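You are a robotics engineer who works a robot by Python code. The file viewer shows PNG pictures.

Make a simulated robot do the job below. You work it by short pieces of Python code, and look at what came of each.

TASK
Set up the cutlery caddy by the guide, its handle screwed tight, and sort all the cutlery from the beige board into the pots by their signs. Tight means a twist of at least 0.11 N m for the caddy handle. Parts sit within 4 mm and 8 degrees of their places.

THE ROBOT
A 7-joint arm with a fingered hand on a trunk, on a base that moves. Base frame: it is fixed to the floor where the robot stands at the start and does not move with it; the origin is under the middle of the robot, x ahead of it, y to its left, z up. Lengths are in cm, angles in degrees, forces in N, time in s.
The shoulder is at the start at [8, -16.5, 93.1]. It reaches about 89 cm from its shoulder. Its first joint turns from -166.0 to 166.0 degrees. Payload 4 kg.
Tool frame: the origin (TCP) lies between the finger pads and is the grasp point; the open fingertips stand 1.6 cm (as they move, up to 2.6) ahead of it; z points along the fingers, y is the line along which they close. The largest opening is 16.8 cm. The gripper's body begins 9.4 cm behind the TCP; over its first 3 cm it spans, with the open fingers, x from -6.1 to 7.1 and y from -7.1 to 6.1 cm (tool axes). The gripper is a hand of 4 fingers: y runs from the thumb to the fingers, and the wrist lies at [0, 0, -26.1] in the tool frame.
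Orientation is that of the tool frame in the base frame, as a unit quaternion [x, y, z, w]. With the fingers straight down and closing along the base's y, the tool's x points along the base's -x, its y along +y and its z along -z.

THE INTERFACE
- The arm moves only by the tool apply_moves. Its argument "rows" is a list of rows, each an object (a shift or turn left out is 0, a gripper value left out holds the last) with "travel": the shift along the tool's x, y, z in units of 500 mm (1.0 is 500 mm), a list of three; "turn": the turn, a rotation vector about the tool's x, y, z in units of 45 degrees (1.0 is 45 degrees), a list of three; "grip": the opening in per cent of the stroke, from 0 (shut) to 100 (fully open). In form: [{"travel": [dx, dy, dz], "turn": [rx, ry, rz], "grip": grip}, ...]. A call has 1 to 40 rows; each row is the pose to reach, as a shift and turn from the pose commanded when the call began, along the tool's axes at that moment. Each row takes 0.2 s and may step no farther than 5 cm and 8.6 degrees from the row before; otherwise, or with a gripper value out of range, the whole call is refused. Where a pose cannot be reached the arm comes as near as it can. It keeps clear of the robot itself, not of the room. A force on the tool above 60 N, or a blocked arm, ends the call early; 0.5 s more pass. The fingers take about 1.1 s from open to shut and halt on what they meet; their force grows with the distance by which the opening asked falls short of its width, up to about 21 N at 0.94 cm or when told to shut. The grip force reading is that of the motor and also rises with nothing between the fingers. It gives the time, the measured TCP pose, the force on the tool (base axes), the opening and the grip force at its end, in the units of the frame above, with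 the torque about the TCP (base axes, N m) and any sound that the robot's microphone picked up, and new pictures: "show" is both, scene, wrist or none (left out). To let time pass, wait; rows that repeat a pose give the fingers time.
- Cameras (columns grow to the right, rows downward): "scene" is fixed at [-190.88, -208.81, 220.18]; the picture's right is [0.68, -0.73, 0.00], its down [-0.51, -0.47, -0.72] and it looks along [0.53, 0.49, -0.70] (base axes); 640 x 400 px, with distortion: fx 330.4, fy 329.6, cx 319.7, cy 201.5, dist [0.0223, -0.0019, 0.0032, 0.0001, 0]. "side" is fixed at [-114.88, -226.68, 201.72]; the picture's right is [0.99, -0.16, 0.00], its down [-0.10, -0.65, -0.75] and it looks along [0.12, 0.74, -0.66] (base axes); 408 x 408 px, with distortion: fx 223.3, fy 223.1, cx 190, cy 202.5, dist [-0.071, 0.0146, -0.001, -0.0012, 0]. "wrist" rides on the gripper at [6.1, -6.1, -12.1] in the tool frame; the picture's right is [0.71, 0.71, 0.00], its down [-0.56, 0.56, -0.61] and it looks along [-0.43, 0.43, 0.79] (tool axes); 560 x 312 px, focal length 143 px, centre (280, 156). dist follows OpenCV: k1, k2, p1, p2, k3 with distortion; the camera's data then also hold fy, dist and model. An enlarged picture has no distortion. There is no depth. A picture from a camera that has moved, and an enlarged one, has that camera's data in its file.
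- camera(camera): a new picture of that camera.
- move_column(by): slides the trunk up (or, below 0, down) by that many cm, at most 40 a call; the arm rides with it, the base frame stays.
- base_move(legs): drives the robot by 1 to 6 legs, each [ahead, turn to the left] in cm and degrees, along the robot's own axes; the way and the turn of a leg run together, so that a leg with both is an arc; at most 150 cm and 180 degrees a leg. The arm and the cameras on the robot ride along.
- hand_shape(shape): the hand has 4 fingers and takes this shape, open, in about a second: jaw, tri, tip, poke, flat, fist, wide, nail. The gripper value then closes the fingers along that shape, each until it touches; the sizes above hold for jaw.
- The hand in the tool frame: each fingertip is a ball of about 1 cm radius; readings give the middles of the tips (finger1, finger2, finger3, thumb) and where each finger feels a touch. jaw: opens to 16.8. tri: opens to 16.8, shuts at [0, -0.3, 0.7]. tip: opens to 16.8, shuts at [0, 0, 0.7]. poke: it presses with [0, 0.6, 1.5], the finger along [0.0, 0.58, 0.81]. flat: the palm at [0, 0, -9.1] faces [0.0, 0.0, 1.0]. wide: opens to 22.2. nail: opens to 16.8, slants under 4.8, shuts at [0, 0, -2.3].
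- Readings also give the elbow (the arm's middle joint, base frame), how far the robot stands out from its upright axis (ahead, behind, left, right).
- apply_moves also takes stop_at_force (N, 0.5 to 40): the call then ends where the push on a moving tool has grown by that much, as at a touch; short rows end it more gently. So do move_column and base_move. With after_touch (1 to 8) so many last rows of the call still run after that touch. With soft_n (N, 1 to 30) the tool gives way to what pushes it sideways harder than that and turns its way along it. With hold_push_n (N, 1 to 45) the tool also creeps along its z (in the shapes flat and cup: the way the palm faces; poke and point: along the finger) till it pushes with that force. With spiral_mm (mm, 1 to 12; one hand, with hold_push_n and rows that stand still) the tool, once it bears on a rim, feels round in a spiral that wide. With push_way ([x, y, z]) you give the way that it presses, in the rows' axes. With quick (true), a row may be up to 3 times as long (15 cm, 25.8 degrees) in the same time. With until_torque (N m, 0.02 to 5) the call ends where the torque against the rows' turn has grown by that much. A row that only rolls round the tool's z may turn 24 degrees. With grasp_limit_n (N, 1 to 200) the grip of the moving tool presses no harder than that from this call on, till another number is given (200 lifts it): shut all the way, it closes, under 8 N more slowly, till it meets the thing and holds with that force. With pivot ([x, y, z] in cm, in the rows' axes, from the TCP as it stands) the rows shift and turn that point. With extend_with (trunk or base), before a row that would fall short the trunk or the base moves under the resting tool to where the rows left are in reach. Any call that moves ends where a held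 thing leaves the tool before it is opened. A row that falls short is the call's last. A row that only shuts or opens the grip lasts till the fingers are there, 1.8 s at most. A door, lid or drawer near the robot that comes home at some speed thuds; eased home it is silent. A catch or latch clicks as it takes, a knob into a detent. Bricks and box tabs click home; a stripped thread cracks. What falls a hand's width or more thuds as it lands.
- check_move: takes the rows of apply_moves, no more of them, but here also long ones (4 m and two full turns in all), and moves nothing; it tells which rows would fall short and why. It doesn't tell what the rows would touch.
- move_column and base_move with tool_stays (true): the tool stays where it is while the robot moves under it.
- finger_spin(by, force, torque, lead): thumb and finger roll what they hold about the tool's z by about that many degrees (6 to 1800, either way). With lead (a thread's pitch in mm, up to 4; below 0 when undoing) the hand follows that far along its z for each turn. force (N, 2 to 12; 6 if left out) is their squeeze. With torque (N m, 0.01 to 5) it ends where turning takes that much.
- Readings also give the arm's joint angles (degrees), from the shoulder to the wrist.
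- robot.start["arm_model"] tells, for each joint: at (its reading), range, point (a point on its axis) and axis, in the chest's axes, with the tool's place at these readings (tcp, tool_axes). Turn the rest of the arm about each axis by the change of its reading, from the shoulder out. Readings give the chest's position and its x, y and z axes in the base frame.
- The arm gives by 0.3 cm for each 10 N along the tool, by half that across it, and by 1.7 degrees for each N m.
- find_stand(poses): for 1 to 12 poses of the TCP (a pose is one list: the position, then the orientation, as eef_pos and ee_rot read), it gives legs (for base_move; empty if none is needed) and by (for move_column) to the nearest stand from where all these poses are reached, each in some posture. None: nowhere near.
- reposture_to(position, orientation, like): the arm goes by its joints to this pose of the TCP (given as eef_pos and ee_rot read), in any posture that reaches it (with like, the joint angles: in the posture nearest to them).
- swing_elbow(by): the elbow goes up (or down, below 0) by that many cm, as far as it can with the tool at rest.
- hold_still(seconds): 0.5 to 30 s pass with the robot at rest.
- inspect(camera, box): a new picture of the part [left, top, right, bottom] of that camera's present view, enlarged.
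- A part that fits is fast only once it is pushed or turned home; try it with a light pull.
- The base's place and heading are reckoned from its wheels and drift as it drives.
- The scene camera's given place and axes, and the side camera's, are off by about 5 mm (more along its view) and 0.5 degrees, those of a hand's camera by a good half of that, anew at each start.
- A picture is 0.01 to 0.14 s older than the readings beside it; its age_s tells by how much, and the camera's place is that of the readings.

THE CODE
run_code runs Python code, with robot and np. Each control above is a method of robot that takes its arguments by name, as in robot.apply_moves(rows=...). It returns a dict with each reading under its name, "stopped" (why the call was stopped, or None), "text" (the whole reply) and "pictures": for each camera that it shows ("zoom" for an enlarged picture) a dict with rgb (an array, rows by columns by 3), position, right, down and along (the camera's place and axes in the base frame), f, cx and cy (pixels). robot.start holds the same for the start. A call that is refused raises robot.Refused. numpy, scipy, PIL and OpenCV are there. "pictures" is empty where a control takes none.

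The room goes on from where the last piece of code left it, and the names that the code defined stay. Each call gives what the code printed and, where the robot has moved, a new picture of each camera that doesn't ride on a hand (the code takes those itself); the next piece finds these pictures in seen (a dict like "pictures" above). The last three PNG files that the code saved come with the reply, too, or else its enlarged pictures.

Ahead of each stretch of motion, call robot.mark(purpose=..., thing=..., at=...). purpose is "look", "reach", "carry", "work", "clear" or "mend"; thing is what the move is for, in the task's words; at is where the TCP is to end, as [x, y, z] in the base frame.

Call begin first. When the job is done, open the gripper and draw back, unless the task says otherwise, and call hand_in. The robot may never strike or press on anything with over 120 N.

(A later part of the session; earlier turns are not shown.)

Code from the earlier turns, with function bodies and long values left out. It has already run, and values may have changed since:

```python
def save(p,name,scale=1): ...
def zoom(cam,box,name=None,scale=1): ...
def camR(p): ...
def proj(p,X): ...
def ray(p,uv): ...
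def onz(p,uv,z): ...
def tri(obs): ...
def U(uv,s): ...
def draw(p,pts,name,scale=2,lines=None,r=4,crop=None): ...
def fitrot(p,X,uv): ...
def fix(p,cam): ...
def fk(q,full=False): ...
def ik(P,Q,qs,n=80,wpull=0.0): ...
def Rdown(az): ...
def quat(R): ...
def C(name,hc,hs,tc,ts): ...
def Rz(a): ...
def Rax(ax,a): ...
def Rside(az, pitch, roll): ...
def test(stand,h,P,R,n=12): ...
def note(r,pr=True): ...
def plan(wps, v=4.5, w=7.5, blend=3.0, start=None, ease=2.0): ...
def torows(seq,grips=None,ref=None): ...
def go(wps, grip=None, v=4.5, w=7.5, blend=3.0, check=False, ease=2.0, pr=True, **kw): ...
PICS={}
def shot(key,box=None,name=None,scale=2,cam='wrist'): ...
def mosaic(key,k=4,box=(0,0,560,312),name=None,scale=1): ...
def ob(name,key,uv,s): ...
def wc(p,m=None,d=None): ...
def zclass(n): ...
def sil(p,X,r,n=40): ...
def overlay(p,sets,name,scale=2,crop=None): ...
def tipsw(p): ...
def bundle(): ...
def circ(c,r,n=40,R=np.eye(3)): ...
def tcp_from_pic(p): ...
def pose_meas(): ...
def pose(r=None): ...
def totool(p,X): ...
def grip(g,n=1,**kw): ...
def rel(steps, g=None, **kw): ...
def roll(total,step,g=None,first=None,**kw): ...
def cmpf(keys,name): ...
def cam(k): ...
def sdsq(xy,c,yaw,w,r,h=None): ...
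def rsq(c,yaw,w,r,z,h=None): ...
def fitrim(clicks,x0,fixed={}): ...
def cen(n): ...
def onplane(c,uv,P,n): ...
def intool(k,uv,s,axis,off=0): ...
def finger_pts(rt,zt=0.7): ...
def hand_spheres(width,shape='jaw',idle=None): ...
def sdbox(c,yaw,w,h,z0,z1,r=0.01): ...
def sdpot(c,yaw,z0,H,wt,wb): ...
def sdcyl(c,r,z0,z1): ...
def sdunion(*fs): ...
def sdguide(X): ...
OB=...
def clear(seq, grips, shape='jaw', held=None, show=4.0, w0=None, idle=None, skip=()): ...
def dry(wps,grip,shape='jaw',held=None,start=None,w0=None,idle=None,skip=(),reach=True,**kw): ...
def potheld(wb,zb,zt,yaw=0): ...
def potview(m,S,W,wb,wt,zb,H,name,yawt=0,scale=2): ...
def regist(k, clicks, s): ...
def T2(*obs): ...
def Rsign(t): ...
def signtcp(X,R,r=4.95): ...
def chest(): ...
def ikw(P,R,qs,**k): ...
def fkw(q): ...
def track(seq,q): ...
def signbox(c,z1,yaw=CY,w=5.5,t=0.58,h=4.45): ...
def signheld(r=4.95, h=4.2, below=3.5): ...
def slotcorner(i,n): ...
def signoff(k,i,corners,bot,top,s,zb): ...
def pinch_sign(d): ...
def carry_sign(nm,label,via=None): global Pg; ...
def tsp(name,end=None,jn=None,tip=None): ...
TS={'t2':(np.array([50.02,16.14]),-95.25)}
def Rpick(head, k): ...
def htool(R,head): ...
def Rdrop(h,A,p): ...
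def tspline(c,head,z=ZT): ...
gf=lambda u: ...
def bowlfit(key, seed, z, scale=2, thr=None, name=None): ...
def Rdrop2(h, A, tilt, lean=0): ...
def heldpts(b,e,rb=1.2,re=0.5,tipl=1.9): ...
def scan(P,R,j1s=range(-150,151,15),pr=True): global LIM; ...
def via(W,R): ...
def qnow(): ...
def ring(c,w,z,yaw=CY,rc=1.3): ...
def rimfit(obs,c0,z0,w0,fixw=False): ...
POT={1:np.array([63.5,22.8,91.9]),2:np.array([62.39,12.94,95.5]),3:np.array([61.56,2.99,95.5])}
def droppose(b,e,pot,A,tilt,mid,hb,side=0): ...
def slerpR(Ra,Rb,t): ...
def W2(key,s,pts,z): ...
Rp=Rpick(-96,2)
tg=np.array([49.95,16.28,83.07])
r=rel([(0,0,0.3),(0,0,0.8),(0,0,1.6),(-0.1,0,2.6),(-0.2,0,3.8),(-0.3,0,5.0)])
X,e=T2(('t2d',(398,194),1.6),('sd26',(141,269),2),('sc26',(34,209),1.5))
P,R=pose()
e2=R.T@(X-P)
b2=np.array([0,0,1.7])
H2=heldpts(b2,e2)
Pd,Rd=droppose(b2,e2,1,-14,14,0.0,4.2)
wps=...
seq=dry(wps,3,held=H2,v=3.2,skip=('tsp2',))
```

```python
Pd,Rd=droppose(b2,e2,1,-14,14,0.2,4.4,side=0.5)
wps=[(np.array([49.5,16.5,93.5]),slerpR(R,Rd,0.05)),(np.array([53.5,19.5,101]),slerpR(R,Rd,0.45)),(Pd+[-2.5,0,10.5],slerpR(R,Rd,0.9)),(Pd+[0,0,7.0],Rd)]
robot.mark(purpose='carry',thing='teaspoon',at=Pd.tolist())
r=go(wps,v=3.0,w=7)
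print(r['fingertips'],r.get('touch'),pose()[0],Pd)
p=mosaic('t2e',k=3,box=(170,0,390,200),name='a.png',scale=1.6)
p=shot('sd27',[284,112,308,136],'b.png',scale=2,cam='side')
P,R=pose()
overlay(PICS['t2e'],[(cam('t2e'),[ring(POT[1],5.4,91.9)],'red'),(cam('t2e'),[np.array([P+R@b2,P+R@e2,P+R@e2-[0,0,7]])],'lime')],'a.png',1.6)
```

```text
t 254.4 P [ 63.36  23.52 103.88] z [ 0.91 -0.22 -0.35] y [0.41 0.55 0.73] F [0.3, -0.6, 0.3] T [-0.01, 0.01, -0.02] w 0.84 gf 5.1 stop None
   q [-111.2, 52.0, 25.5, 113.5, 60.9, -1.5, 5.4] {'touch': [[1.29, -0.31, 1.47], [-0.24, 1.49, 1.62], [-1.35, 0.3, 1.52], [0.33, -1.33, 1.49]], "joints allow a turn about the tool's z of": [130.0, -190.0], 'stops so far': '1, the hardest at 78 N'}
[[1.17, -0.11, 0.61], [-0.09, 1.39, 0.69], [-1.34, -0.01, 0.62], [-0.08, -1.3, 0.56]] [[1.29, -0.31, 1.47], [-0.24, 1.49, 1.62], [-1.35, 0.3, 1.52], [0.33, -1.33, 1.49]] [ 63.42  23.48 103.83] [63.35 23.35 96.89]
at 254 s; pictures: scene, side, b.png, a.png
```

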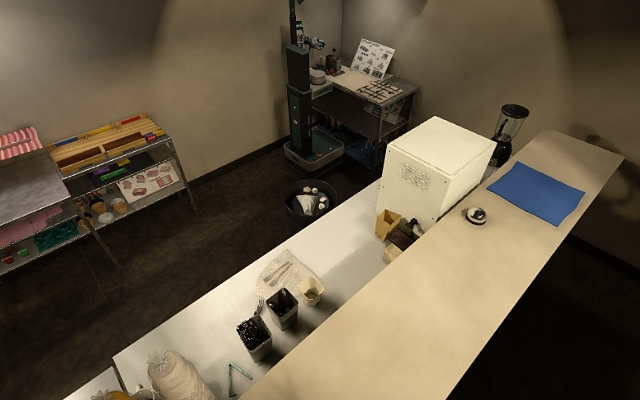

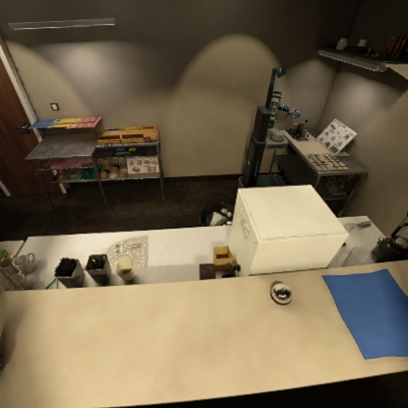

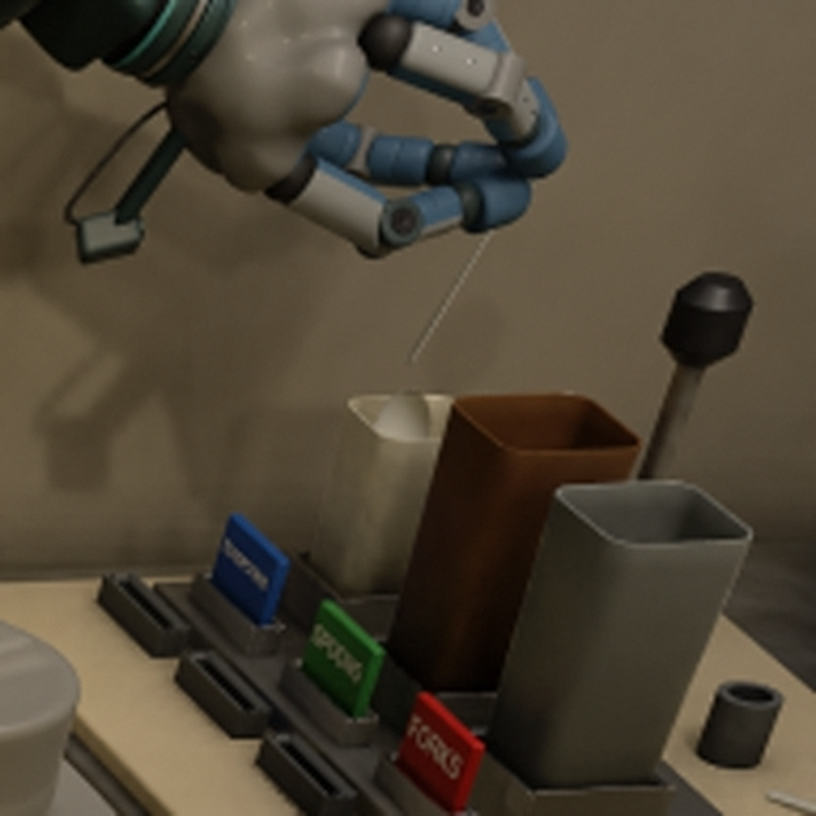

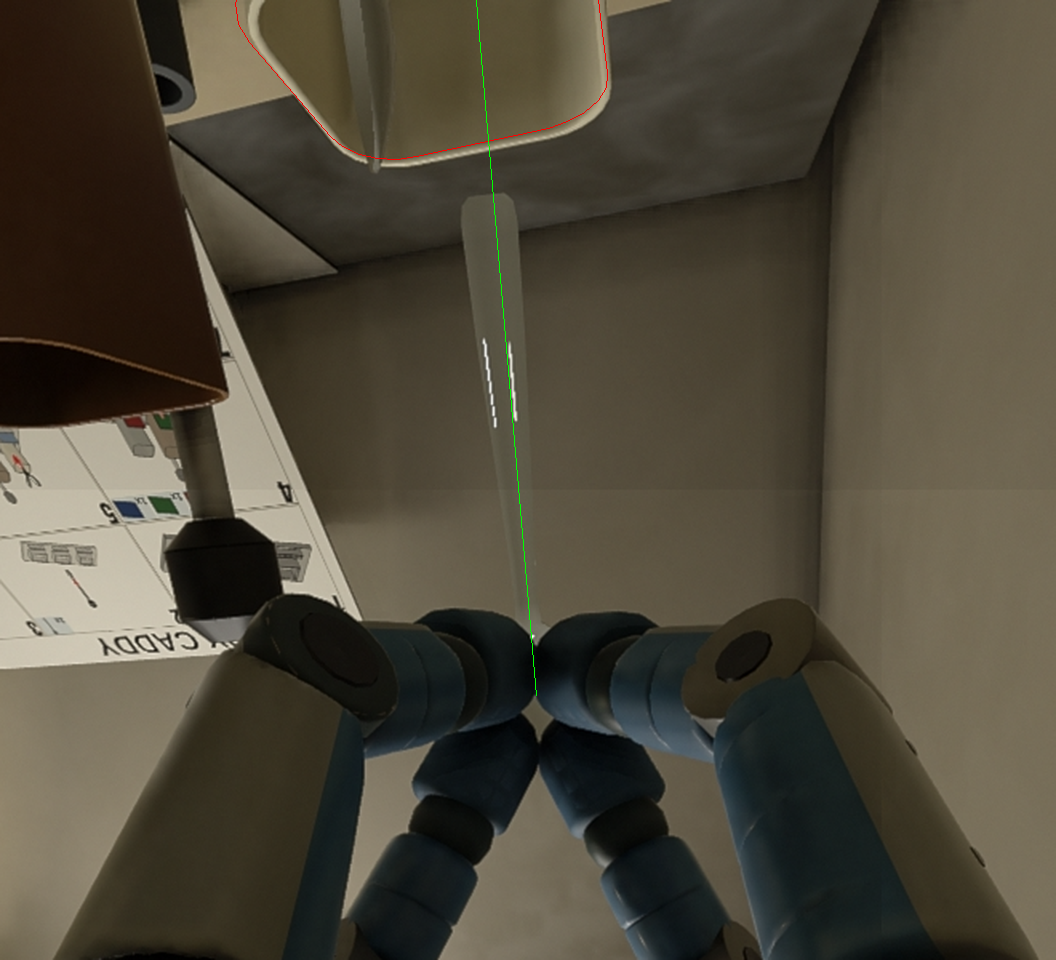

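```python
Pd=Pd+[0,0,0.15]
r=go([(Pd,Rd)],v=1.7)
print(pose()[0],r.get('touch'))
if not r['stopped']:
    robot.mark(purpose='clear',thing='teaspoon',at=Pd.tolist())
    r=grip(18,grasp_limit_n=200)
    p=shot('sd28',[284,112,308,136],'a.png',scale=2,cam='side')
    p=mosaic('t2f',k=3,box=(170,0,390,200),name='b.png',scale=1.4)
```

```text
t 256.0 P [63.53 23.29 97.06] z [ 0.91 -0.23 -0.35] y [0.41 0.56 0.72] F [0.6, -0.3, -1.2] T [0.02, -0.03, 0.01] w 0.84 gf 5.1 stop None
   q [-111.0, 51.9, 36.5, 115.1, 62.1, -7.5, 16.0] {'touch': [[1.26, -0.46, 1.48], [-0.17, 1.52, 1.56], [-1.36, 0.31, 1.45], [0.29, -1.31, 1.56]], "joints allow a turn about the tool's z of": [100.0, -200.0], 'stops so far': '1, the hardest at 78 N'}
[63.56 23.26 97.04] [[1.26, -0.46, 1.48], [-0.17, 1.52, 1.56], [-1.36, 0.31, 1.45], [0.29, -1.31, 1.56]]
t 257.0 P [63.54 23.28 97.07] z [ 0.91 -0.23 -0.35] y [0.41 0.56 0.72] F [0.0, 0.4, -0.5] T [0.01, 0.01, 0.01] w 3.0 gf 0.1 stop None
   q [-111.0, 51.9, 36.4, 115.2, 62.1, -7.5, 15.9] {'mean force': [-0.06, 0.01, 0.15], "joints allow a turn about the tool's z of": [100.0, -200.0], 'stops so far': '1, the hardest at 78 N'}
at 257 s; pictures: scene, side, a.png, b.png
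```

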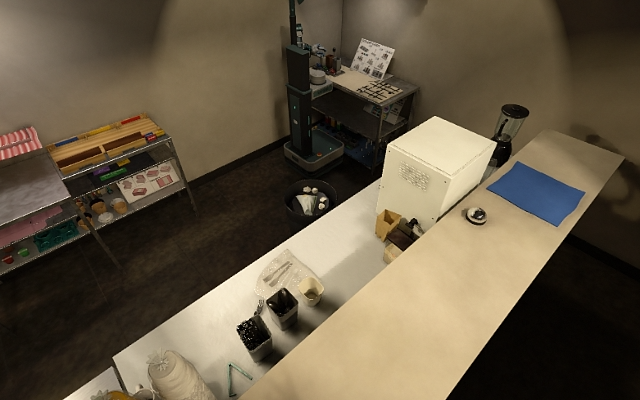

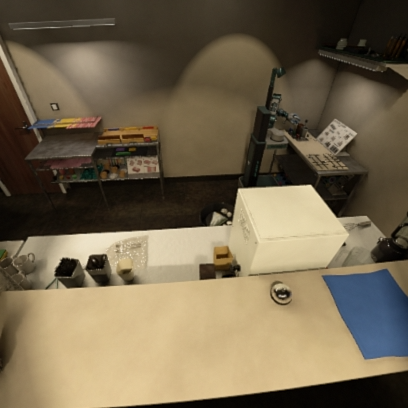

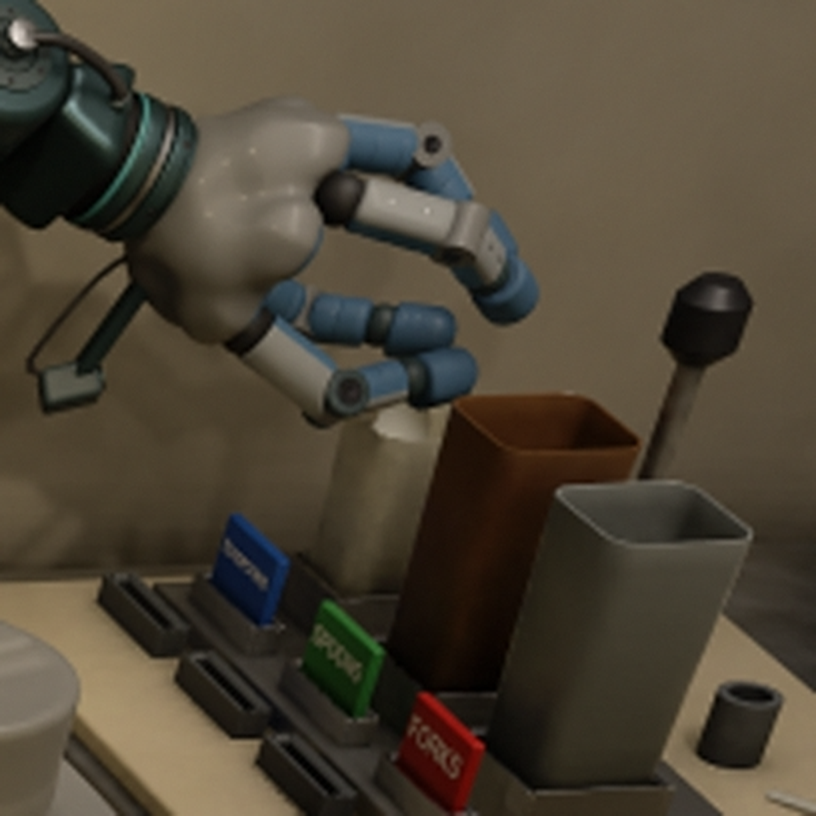

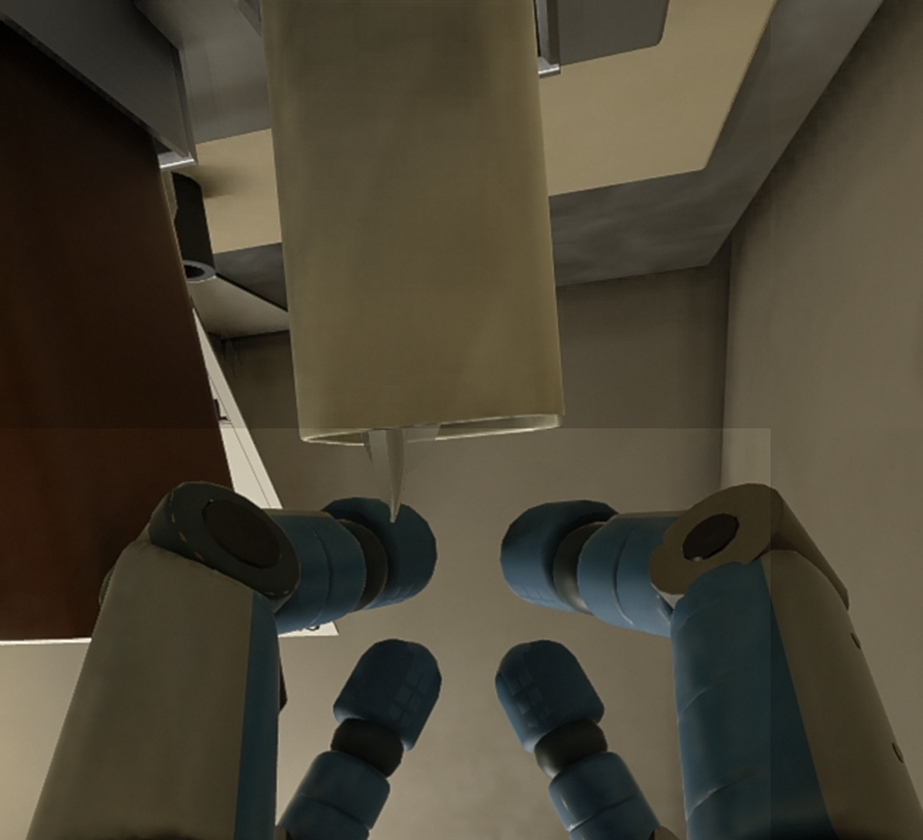

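```python
del OB['tsp2']
P,R=pose(); c3,h3=TS['t3']; Rp=Rpick(h3,2); tg=np.r_[c3[:2],83.07]
wps=[(P+[-1.5,0.3,4.2],R),(np.array([59,13,104.]),slerpR(R,Rp,0.3)),(np.array([65,-2,102.]),slerpR(R,Rp,0.7)),(np.array([76,-4.5,94.]),slerpR(R,Rp,0.98)),(tg+[0,0,3.6],Rp)]
seq=dry(wps,17,v=3.8); print(np.round(track(seq+[(tg,Rp)],qnow())[::-3][::-1]))
clear([(tg,Rp,0)],[17],w0=2.5,skip=('board',));
```

```text
clear: {'inCream': (1.1, 'th', 0.3), 'cream': (2.8, 'th', 0.3), 'grey': (3.0, 'th', 3.5), 'guide': (3.2, 'f2', 5.0), 'brown': (3.9, 'th', 0.3)}
17 rows; every row is in reach
[[-112.   54.   20.  119.   58.    3.    9.    0.]
 [-105.   64.    1.  122.   43.   22.    0.    0.]
 [ -86.   73.   -1.  115.   23.   41.   -5.    0.]
 [ -67.   68.   17.   96.   11.   57.    1.    0.]
 [ -54.   58.   38.   78.    1.   63.   13.    0.]
 [ -54.   57.   46.   79.   -0.   55.   15.    0.]]
clear: {'guide': (1.4, 'f2', 0)}
at 257 s; pictures: scene, side
```

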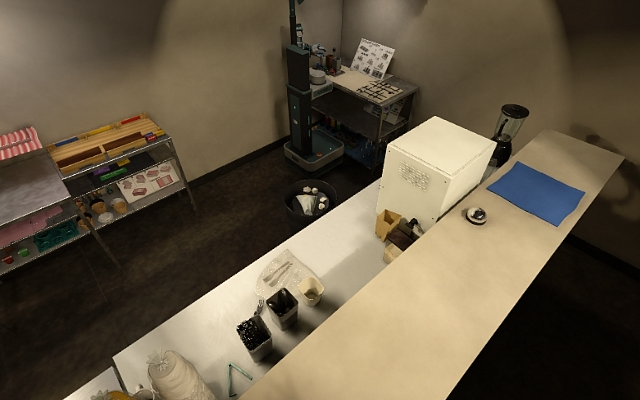

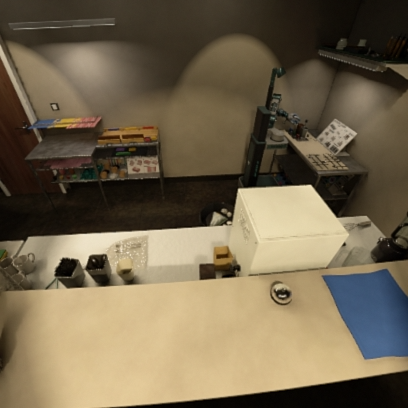

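```python
wps=[(P+[-1.5,0.3,4.2],R),(np.array([59,13,104.5]),slerpR(R,Rp,0.3)),(np.array([66,-3,103.]),slerpR(R,Rp,0.7)),(np.array([76.3,-4.5,95.]),slerpR(R,Rp,0.98)),(tg+[-0.2,0,3.6],Rp)]
robot.mark(purpose='reach',thing='teaspoon',at=tg.tolist())
r=go(wps,grip=17,v=3.6)
p=mosaic('t3a',k=4,box=(190,20,370,180),name='a.png',scale=1.6)
p=shot('sd29',[300,126,322,148],'b.png',scale=2,cam='side')
print(pose()[0],r['fingertips'])
```

```text
t 261.0 P [76.93 -3.69 86.59] z [ 0.  0. -1.] y [ 0.92 -0.38  0.  ] F [-0.8, 0.4, 0.4] T [0.03, 0.04, -0.03] w 2.77 gf 0.0 stop None
   q [-56.0, 59.9, 42.5, 77.2, 0.0, 60.2, 14.5] {"joints allow a turn about the tool's z of": [160.0, -190.0], 'stops so far': '1, the hardest at 78 N'}
[76.88 -3.77 86.55] [[2.26, 0.01, 0.67], [0.05, 2.4, 0.73], [-2.35, 0.05, 0.7], [0.02, -2.4, 0.6]]
at 261 s; pictures: scene, side, a.png, b.png
```

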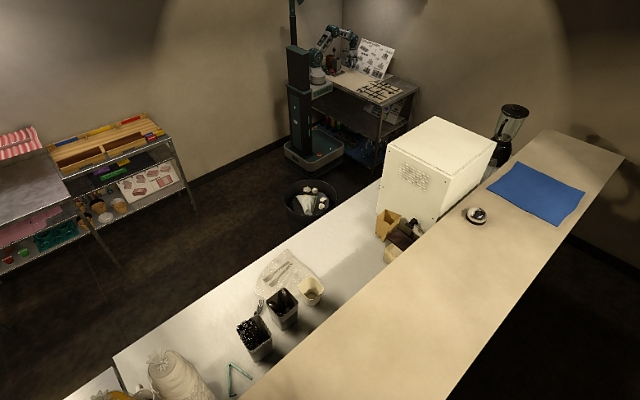

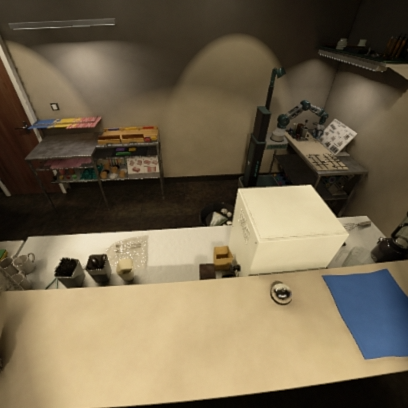

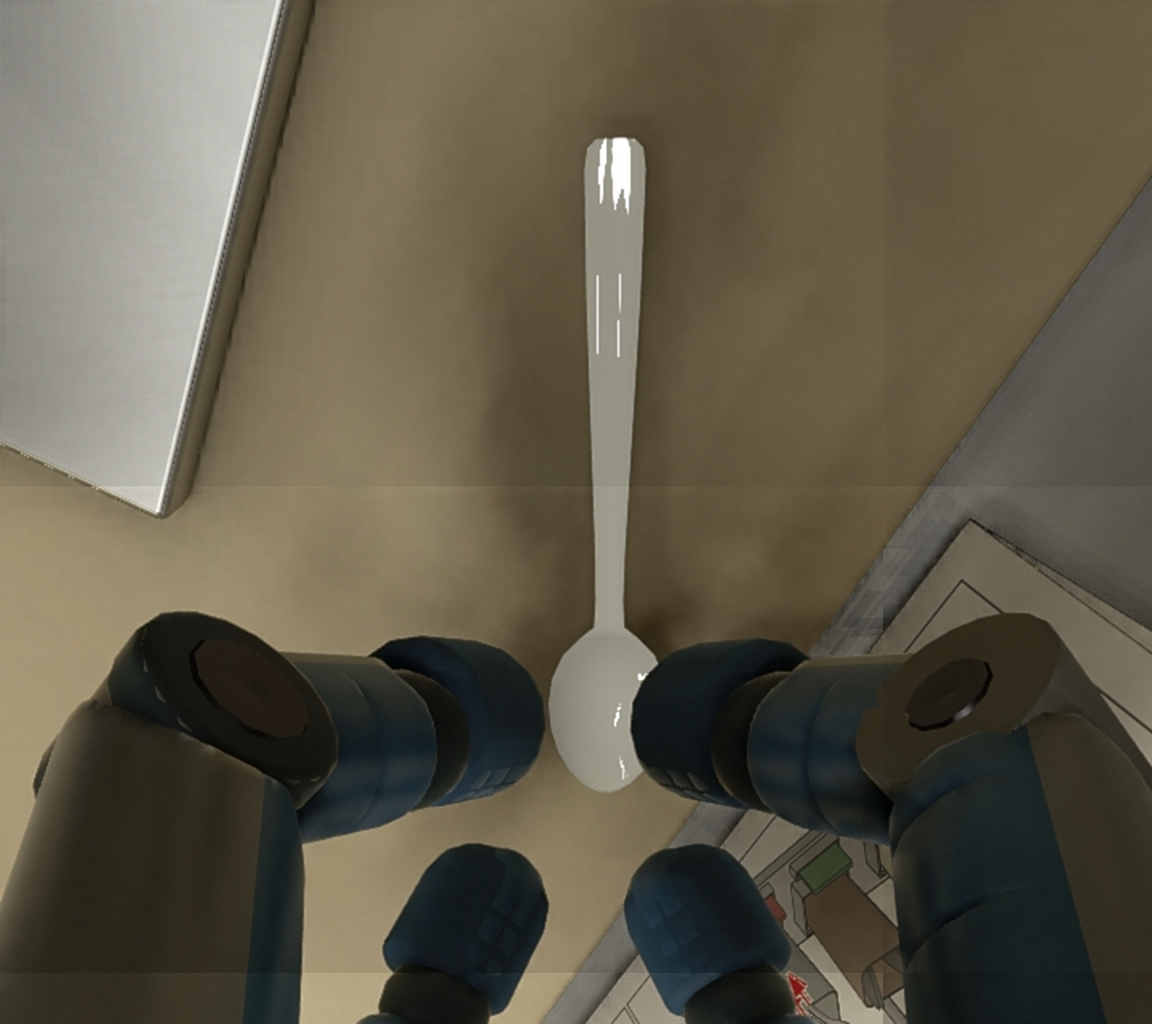

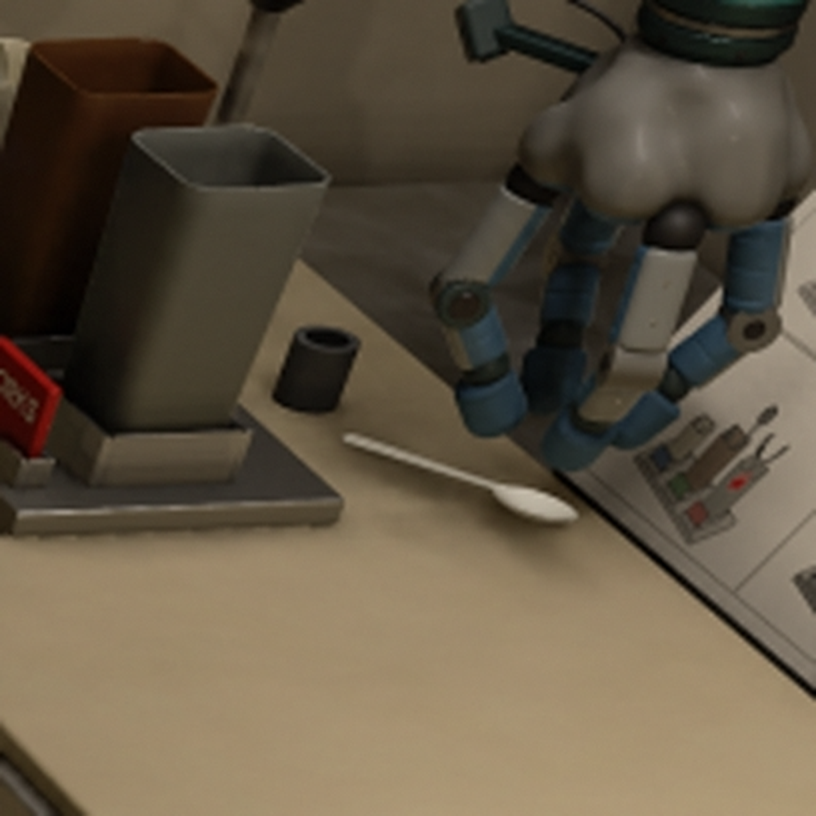

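```python
for z in(81.42,81.55,81.72):
    w=W2('t3a',1.6,[(604,793),(610,623),(615,138)],z); c=(w[0]+w[1])/2
    print(z,c,np.linalg.norm(w[0]-w[1]),np.linalg.norm(w[0]-w[2]),np.degrees(np.arctan2(*(w[0]-w[2])[1::-1])))
print('guide foot',W2('t3a',1.6,[(972,520),(745,812),(600,1005)],80.5))
print('guide side',T2(('t3a',(972,520),1.6),('sd29',(553,468),2)))
print(T2(('t3a',(604,793),1.6),('sd29',(578,517),2)),T2(('t3a',(610,623),1.6),('sd29',(494,487),2)),T2(('t3a',(615,138),1.6),('sd29',(344,438),2)))
```

```text
81.42 [77.32 -3.78 81.42] 3.902178095326277 11.239390849183728 -66.80854728550838
81.55 [77.29 -3.72 81.55] 3.872269568932803 11.15324572467955 -66.80854728550834
81.72 [77.25 -3.64 81.72] 3.8331584190336483 11.040594408020235 -66.80854728550831
guide foot [[ 82.28   2.25  80.5 ]
 [ 81.6   -5.31  80.5 ]
 [ 81.07 -12.54  80.5 ]]
guide side (array([82.66,  2.15, 79.84]), array([0.05, 0.05]))
(array([78.13, -5.61, 81.48]), array([0.1, 0.1])) (array([76.59, -1.99, 81.37]), array([0., 0.])) (array([73.67,  4.75, 80.86]), array([0.02, 0.02]))
at 261 s; pictures: none, as the robot has not moved
```

```python
def tsp_grab(c,head,k,key,z=83.07,g=17):
    Rp=Rpick(head,k); tg=np.r_[c[:2],z]
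    robot.mark(purpose='reach',thing='teaspoon',at=tg.tolist())
    r=go([(tg+[0,0,1.8],Rp),(tg,Rp)],grip=g,v=1.2,blend=0.6,stop_at_force=3.5)
    P,R=pose(); print(P,r.get('touch'))
    if r['stopped']: return r
    dz=float(np.clip(z-P[2],-0.15,0.15))
    r=rel([(0,0,dz)]*5,g=0,grasp_limit_n=5)
    print(pose()[0],r['fingertips'],r.get('touch'))
    mosaic(key,k=3,box=(190,0,370,200),name='a.png',scale=1.6); return r
r=tsp_grab((77.3,-3.73),-66.8,2,'t3b')
```

```text
t 262.9 P [77.16 -3.94 83.16] z [ 0. -0. -1.] y [ 0.93 -0.37  0.  ] F [0.7, 0.9, -0.1] T [0.0, 0.0, 0.02] w 2.77 gf 0.1 stop None
   q [-55.3, 59.1, 46.5, 77.7, 0.1, 55.8, 14.0] {"joints allow a turn about the tool's z of": [160.0, -190.0], 'stops so far': '1, the hardest at 78 N'}
[77.18 -3.98 83.18] None
t 264.3 P [77.2  -3.93 83.19] z [ 0. -0. -1.] y [ 0.93 -0.37  0.  ] F [0.3, -0.3, 2.4] T [0.0, 0.04, 0.03] w 1.67 gf 4.6 stop None
   q [-55.3, 59.1, 46.5, 77.6, 0.1, 55.8, 14.1] {'mean force': [-0.04, 0.15, 1.9], 'touch': [[1.75, -0.18, 1.6], [-0.26, 1.47, 1.73], [-1.18, 0.04, 0.96], [0.25, -1.23, 0.87]], "joints allow a turn about the tool's z of": [160.0, -190.0], 'stops so far': '1, the hardest at 78 N'}
[77.22 -3.97 83.21] [[1.5, -0.07, 0.72], [0.0, 1.39, 0.73], [-1.78, 0.1, 0.73], [0.05, -1.9, 0.57]] [[1.75, -0.18, 1.6], [-0.26, 1.47, 1.73], [-1.18, 0.04, 0.96], [0.25, -1.23, 0.87]]
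at 264 s; pictures: scene, side, a.png
```

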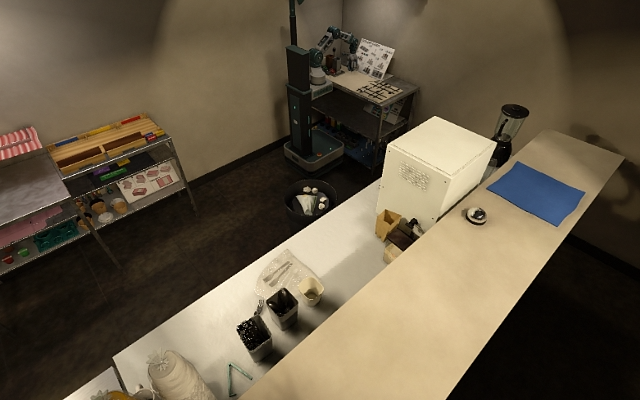

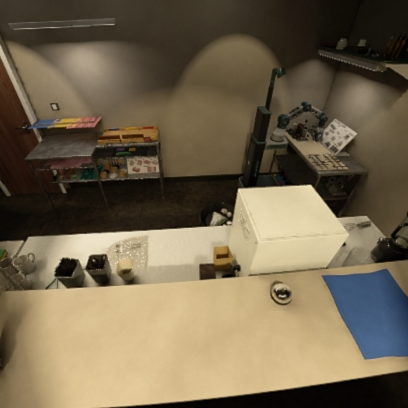

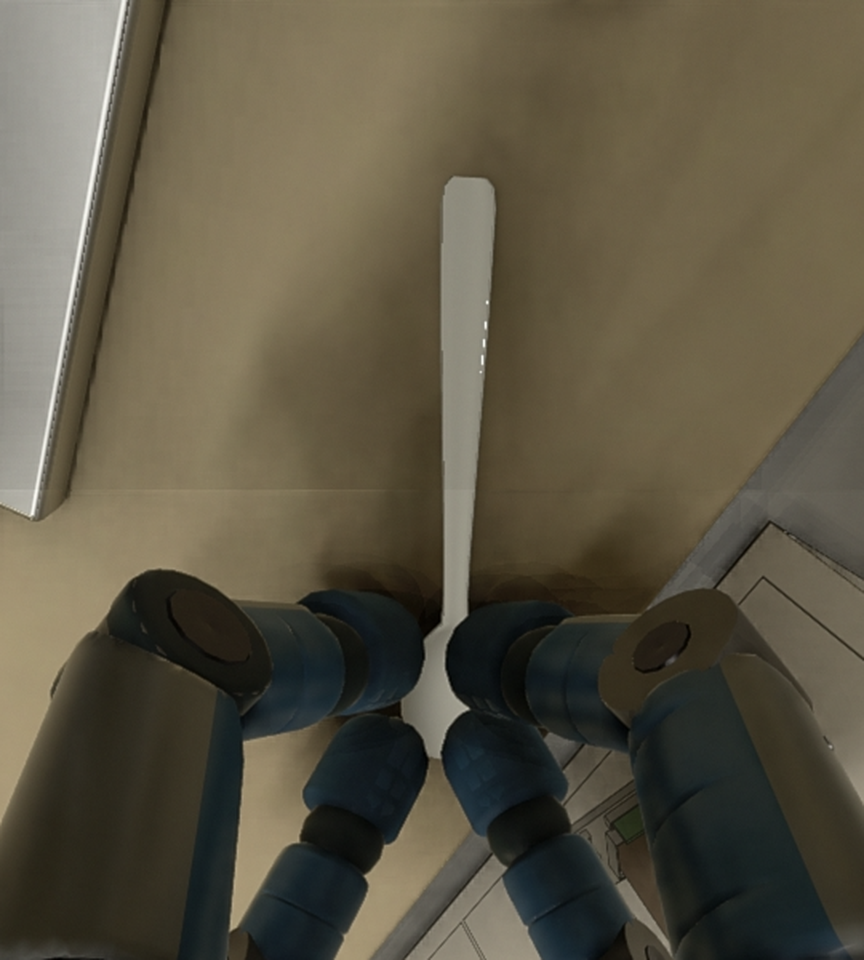

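```python
P,R=pose()
robot.mark(purpose='carry',thing='teaspoon',at=[float(P[0]),float(P[1]),float(P[2]+5)])
r=rel([(0,0,0.3),(0,0,0.8),(0,0,1.6),(-0.1,0,2.6),(-0.2,0,3.8),(-0.3,0,5.0)])
print(r['fingertips'],r.get('touch'))
p=mosaic('t3d',k=3,box=(190,0,370,200),name='a.png',scale=1.6)
p=shot('sd30',[300,126,322,148],'b.png',scale=2,cam='side')
p=shot('sc30',[338,56,368,80],'c.png',scale=1.5,cam='scene')
```

```text
t 266.0 P [76.9 -3.8 88.1] z [ 0. -0. -1.] y [ 0.93 -0.37  0.  ] F [-0.6, 0.1, 0.0] T [0.02, 0.03, -0.02] w 1.74 gf 4.8 stop None
   q [-54.5, 58.2, 40.5, 77.4, 0.1, 61.9, 14.2] {'touch': [[1.35, -0.33, 1.4], [-0.16, 1.25, 1.46], [-1.54, 0.26, 1.39], [0.13, -1.63, 1.46]], "joints allow a turn about the tool's z of": [160.0, -190.0], 'stops so far': '1, the hardest at 78 N'}
[[1.31, 0.0, 0.54], [0.02, 1.16, 0.65], [-1.45, 0.0, 0.49], [0.06, -1.69, 0.5]] [[1.35, -0.33, 1.4], [-0.16, 1.25, 1.46], [-1.54, 0.26, 1.39], [0.13, -1.63, 1.46]]
at 266 s; pictures: scene, side, a.png, b.png, c.png
```

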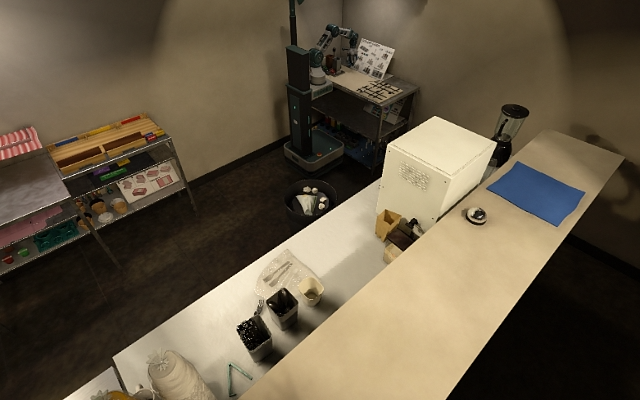

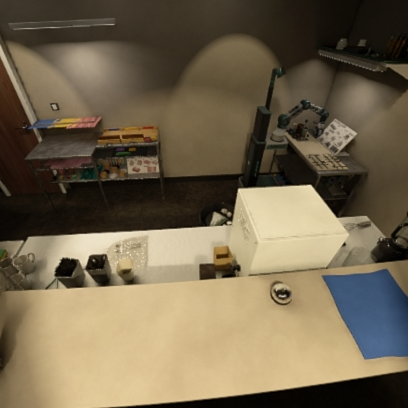

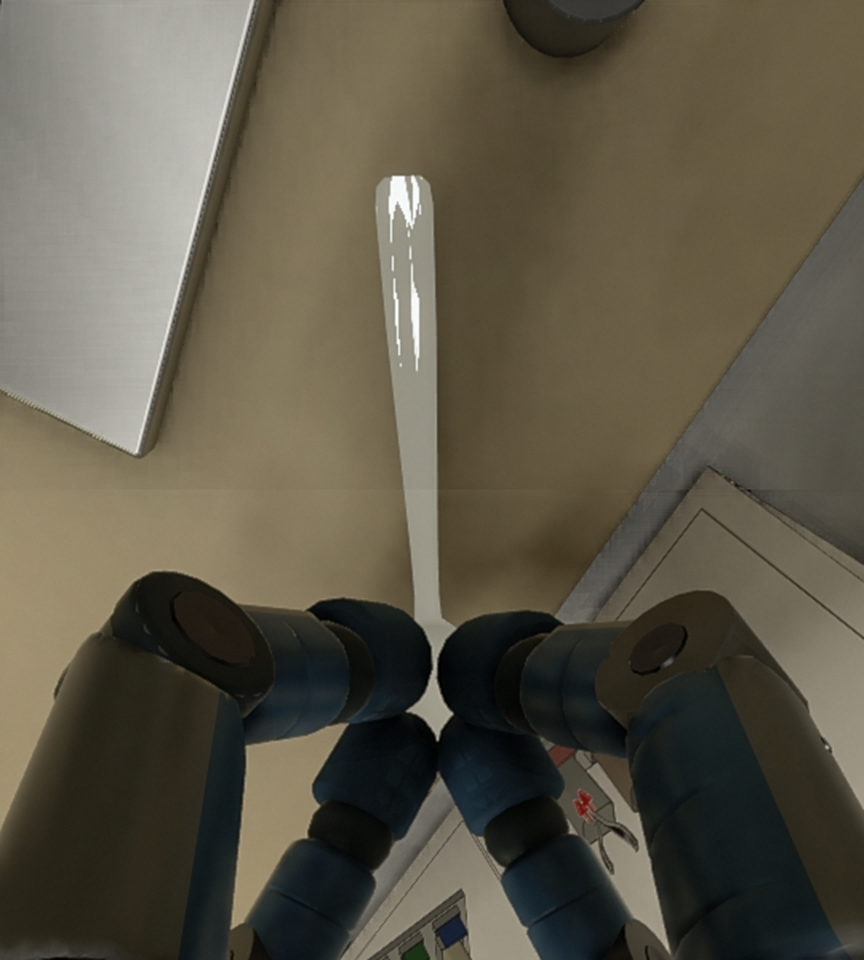

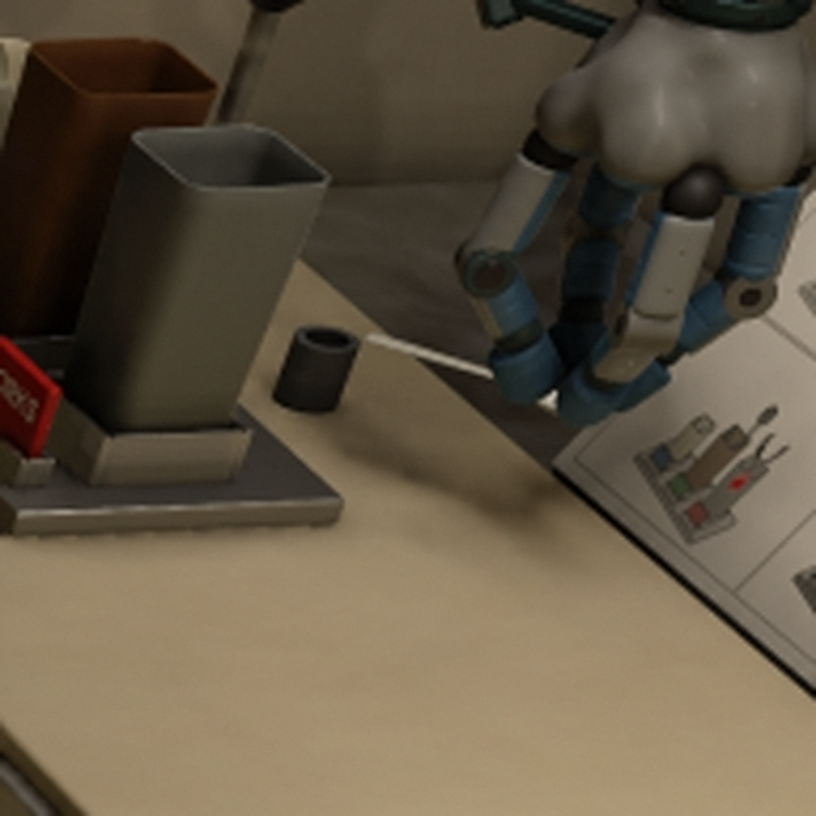

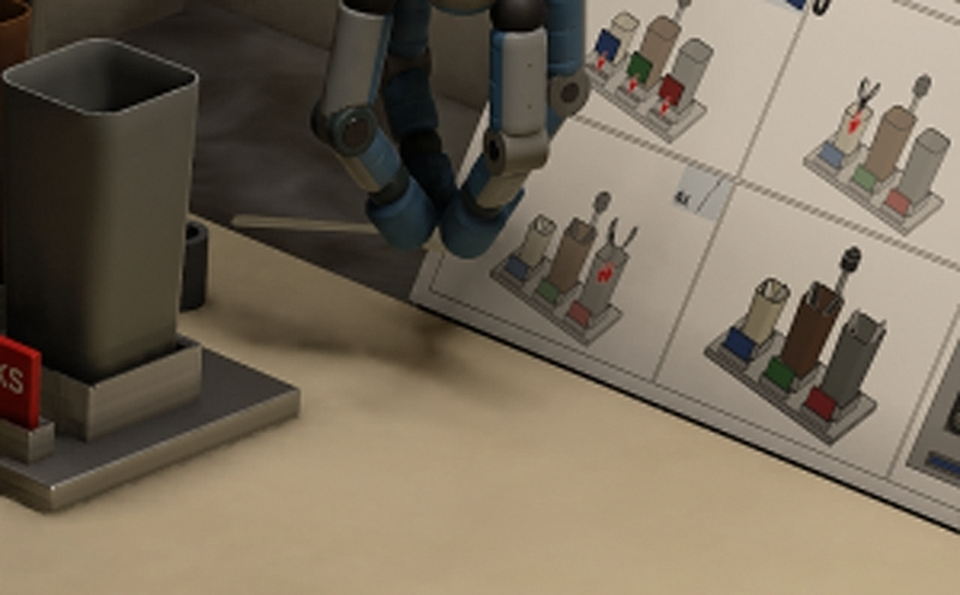

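```python
X,e=T2(('t3d',(403,177),1.6),('sd30',(366,339),2),('sc30',(234,220),1.5)); P,R=pose(); e3=R.T@(X-P); b3=np.array([-0.07,-0.1,1.5]); print(X,e,e3,np.linalg.norm(e3-b3))
H3=heldpts(b3,e3)
Pd,Rd=droppose(b3,e3,1,-14,14,0.2,4.55,side=0.7)
wps=[(np.array([75.5,-5,96.]),slerpR(R,Rd,0.03)),(np.array([65,-3,104.5]),slerpR(R,Rd,0.25)),(np.array([58,11,108.5]),slerpR(R,Rd,0.6)),(Pd+[-2.0,-1,11],slerpR(R,Rd,0.93)),(Pd+[0,0,7.0],Rd)]
seq=dry(wps,3,held=H3,v=3.4); print(np.round(track(seq+[(Pd,Rd)],qnow())[::-3][::-1]))
```

```text
[72.76  4.55 85.82] [0.08 0.11 0.11] [ 6.13 -7.02  2.32] 9.323998665128155
clear: {'inCream': (0.8, 'held', 5.0), 'grey': (0.9, 'held', 1.7), 'cream': (2.5, 'held', 5.0)}
18 rows; every row is in reach
[[ -55.   59.   39.   78.    0.   63.   14.    0.]
 [ -59.   63.   26.   83.    6.   67.    5.    0.]
 [ -74.   73.    5.  101.   16.   59.   -7.    0.]
 [ -93.   70.   -5.  112.   34.   44.   -9.    0.]
 [-108.   60.    1.  115.   52.   28.   -6.    0.]
 [-111.   51.   19.  112.   62.    6.   -1.    0.]
 [-111.   51.   38.  114.   64.   -8.   15.    0.]]
at 266 s; pictures: scene, side
```

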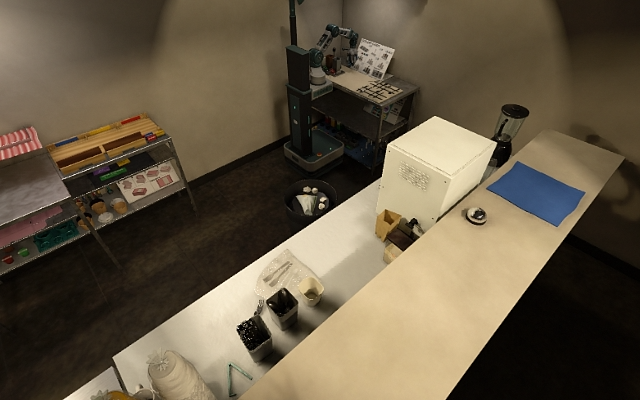

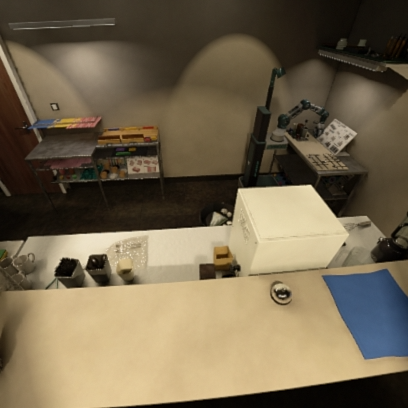

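```python
wps=[(np.array([75.5,-5,99.5]),slerpR(R,Rd,0.03)),(np.array([65,-3,107.]),slerpR(R,Rd,0.22)),(np.array([58,11,109]),slerpR(R,Rd,0.6)),(Pd+[-2.0,-1,11],slerpR(R,Rd,0.93)),(Pd+[0,0,7.2],Rd)]
seq=plan(wps,v=3.4); best=clear(seq,[3]*len(seq),held=H3)
if min(v[0] for k,v in best.items() if k not in('inCream',))>2.0:
    robot.mark(purpose='carry',thing='teaspoon',at=Pd.tolist())
    r=go(wps,v=3.4)
    print(r['fingertips'],r.get('touch'),pose()[0],Pd)
    p=mosaic('t3e',k=3,box=(170,0,390,200))
    p=shot('sd31',[284,112,308,136],'b.png',scale=2,cam='side')
    P,R=pose()
    overlay(PICS['t3e'],[(cam('t3e'),[ring(POT[1],5.4,91.9)],'red'),(cam('t3e'),[np.array([P+R@b3,P+R@e3,P+R@e3-[0,0,7]])],'lime')],'a.png',1.6)
```

```text
clear: {'inCream': (1.0, 'held', 5.0), 'cream': (2.7, 'held', 5.0), 'grey': (3.7, 'held', 1.4)}
t 270.7 P [ 63.65  23.81 104.14] z [ 0.92 -0.23 -0.33] y [0.4  0.59 0.7 ] F [0.1, 0.7, 0.5] T [0.02, 0.01, -0.01] w 1.73 gf 5.1 stop None
   q [-103.4, 41.0, 23.8, 117.3, 64.3, -0.9, 6.1] {'touch': [[1.0, -0.04, 1.08], None, None, [0.33, -1.63, 1.53]], "joints allow a turn about the tool's z of": [170.0, -190.0], 'stops so far': '1, the hardest at 78 N'}
[[1.12, -0.02, 0.49], [0.03, 1.21, 0.48], [-1.36, 0.0, 0.44], [0.04, -1.62, 0.58]] [[1.0, -0.04, 1.08], None, None, [0.33, -1.63, 1.53]] [ 63.67  23.73 104.09] [63.62 23.61 96.97]
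at 271 s; pictures: scene, side, b.png, a.png
```

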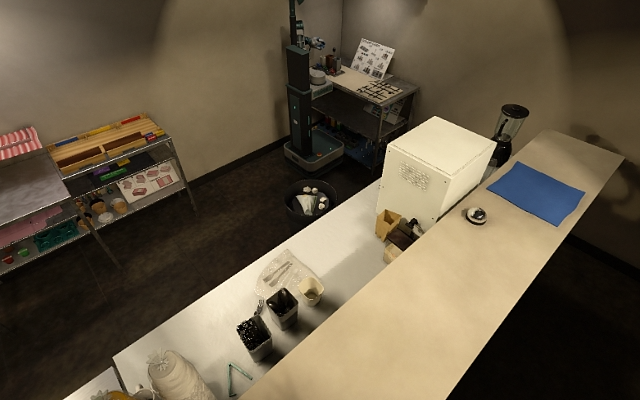

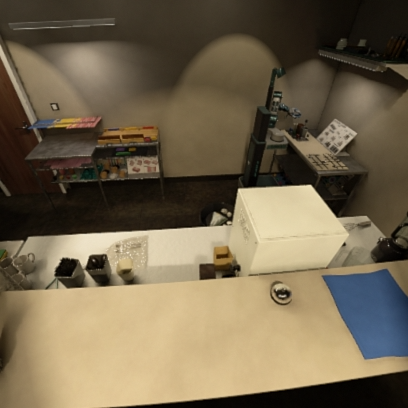

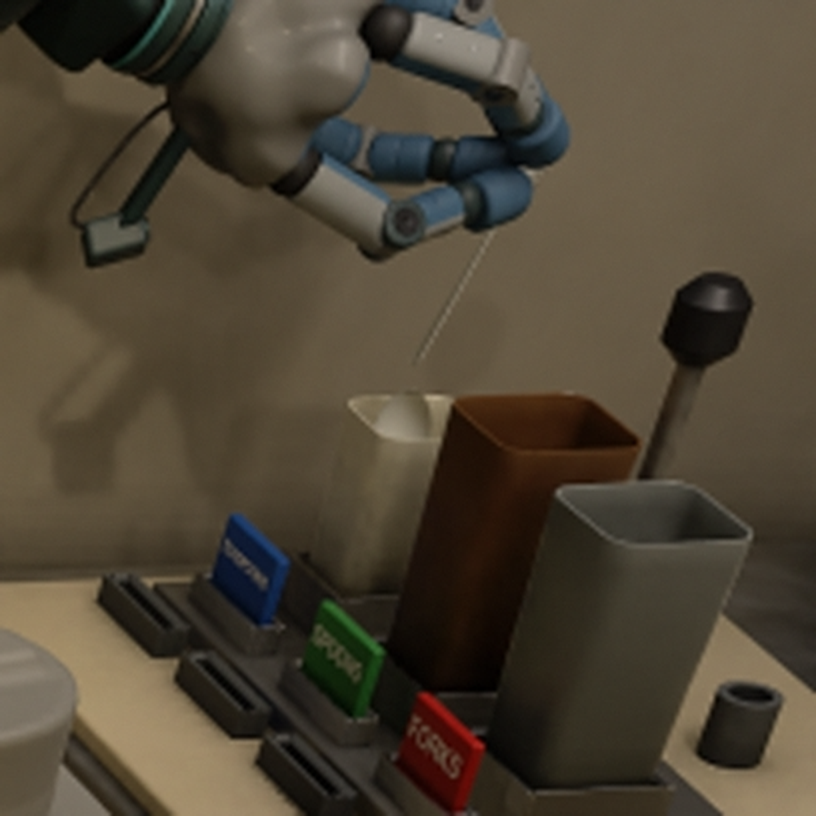

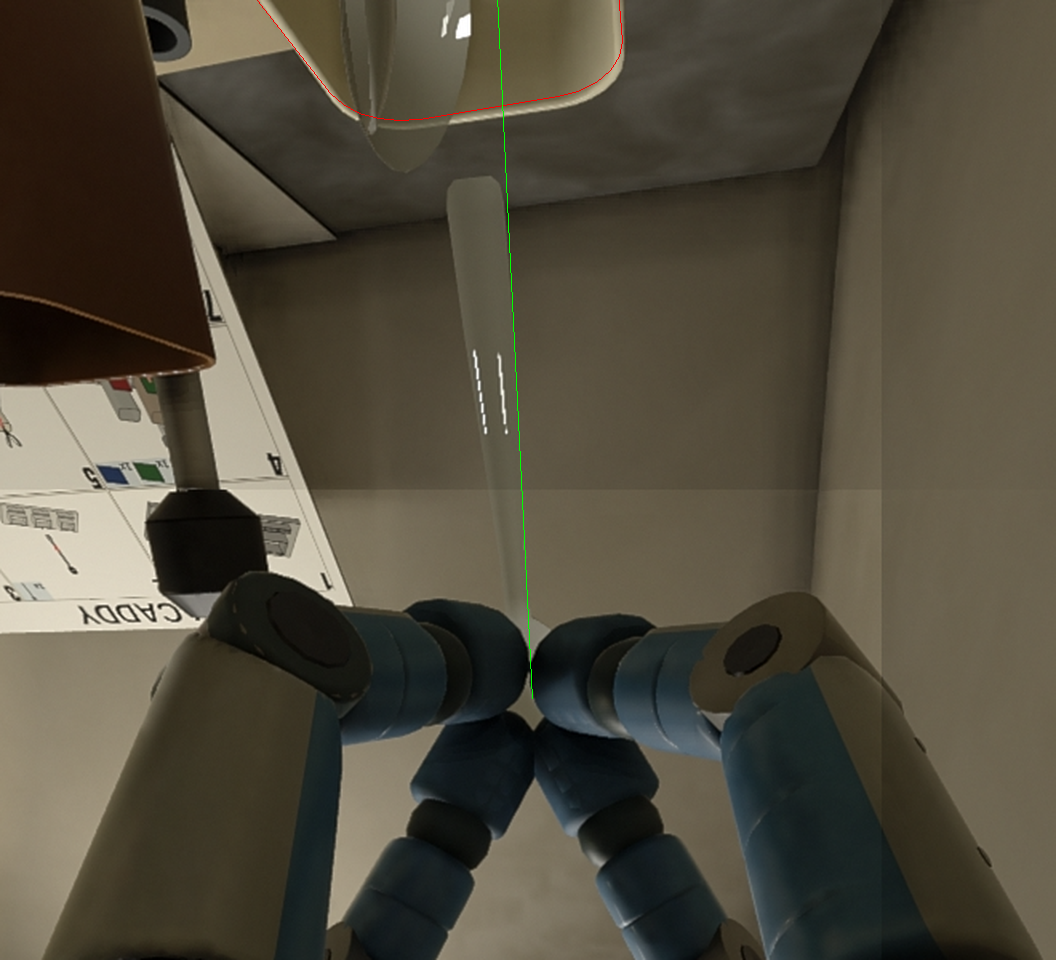

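```python
Pd=Pd+Rz(-14)@[0,0.25,0.05]
r=go([(Pd+[0,0,5.5],Rd),(Pd,Rd)],v=1.7,blend=0.8)
print(pose()[0],r.get('touch'))
if not r['stopped']:
    robot.mark(purpose='clear',thing='teaspoon',at=Pd.tolist())
    r=grip(18,grasp_limit_n=200)
    p=shot('sd32',[284,112,308,136],'a.png',scale=2,cam='side')
    p=mosaic('t3f',k=3,box=(170,0,390,200),name='b.png',scale=1.4)
print(TS['t4'])
p=shot('sc32',[366,72,390,92],'c.png',scale=2,cam='scene')
```

```text
t 272.5 P [63.69 23.87 96.98] z [ 0.92 -0.23 -0.33] y [0.4  0.59 0.7 ] F [-1.1, 0.5, -1.0] T [0.01, -0.02, -0.03] w 1.73 gf 5.1 stop None
   q [-103.4, 40.9, 35.8, 118.5, 65.1, -6.4, 18.1] {'touch': [[0.98, 0.0, 1.15], None, None, [0.32, -1.72, 1.52]], "joints allow a turn about the tool's z of": [150.0, -200.0], 'stops so far': '1, the hardest at 78 N'}
[63.71 23.79 96.97] [[0.98, 0.0, 1.15], None, None, [0.32, -1.72, 1.52]]
t 273.4 P [63.69 23.91 96.96] z [ 0.92 -0.23 -0.33] y [0.4  0.59 0.7 ] F [0.3, 0.4, -0.8] T [-0.03, -0.01, 0.0] w 2.87 gf 0.1 stop None
   q [-103.4, 40.9, 35.9, 118.5, 65.1, -6.4, 18.1] {'mean force': [0.18, -0.48, -0.04], "joints allow a turn about the tool's z of": [150.0, -200.0], 'stops so far': '1, the hardest at 78 N'}
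(array([ 74.99, -38.43]), np.float64(-43.24597479231788))
at 273 s; pictures: scene, side, a.png, b.png, c.png
```

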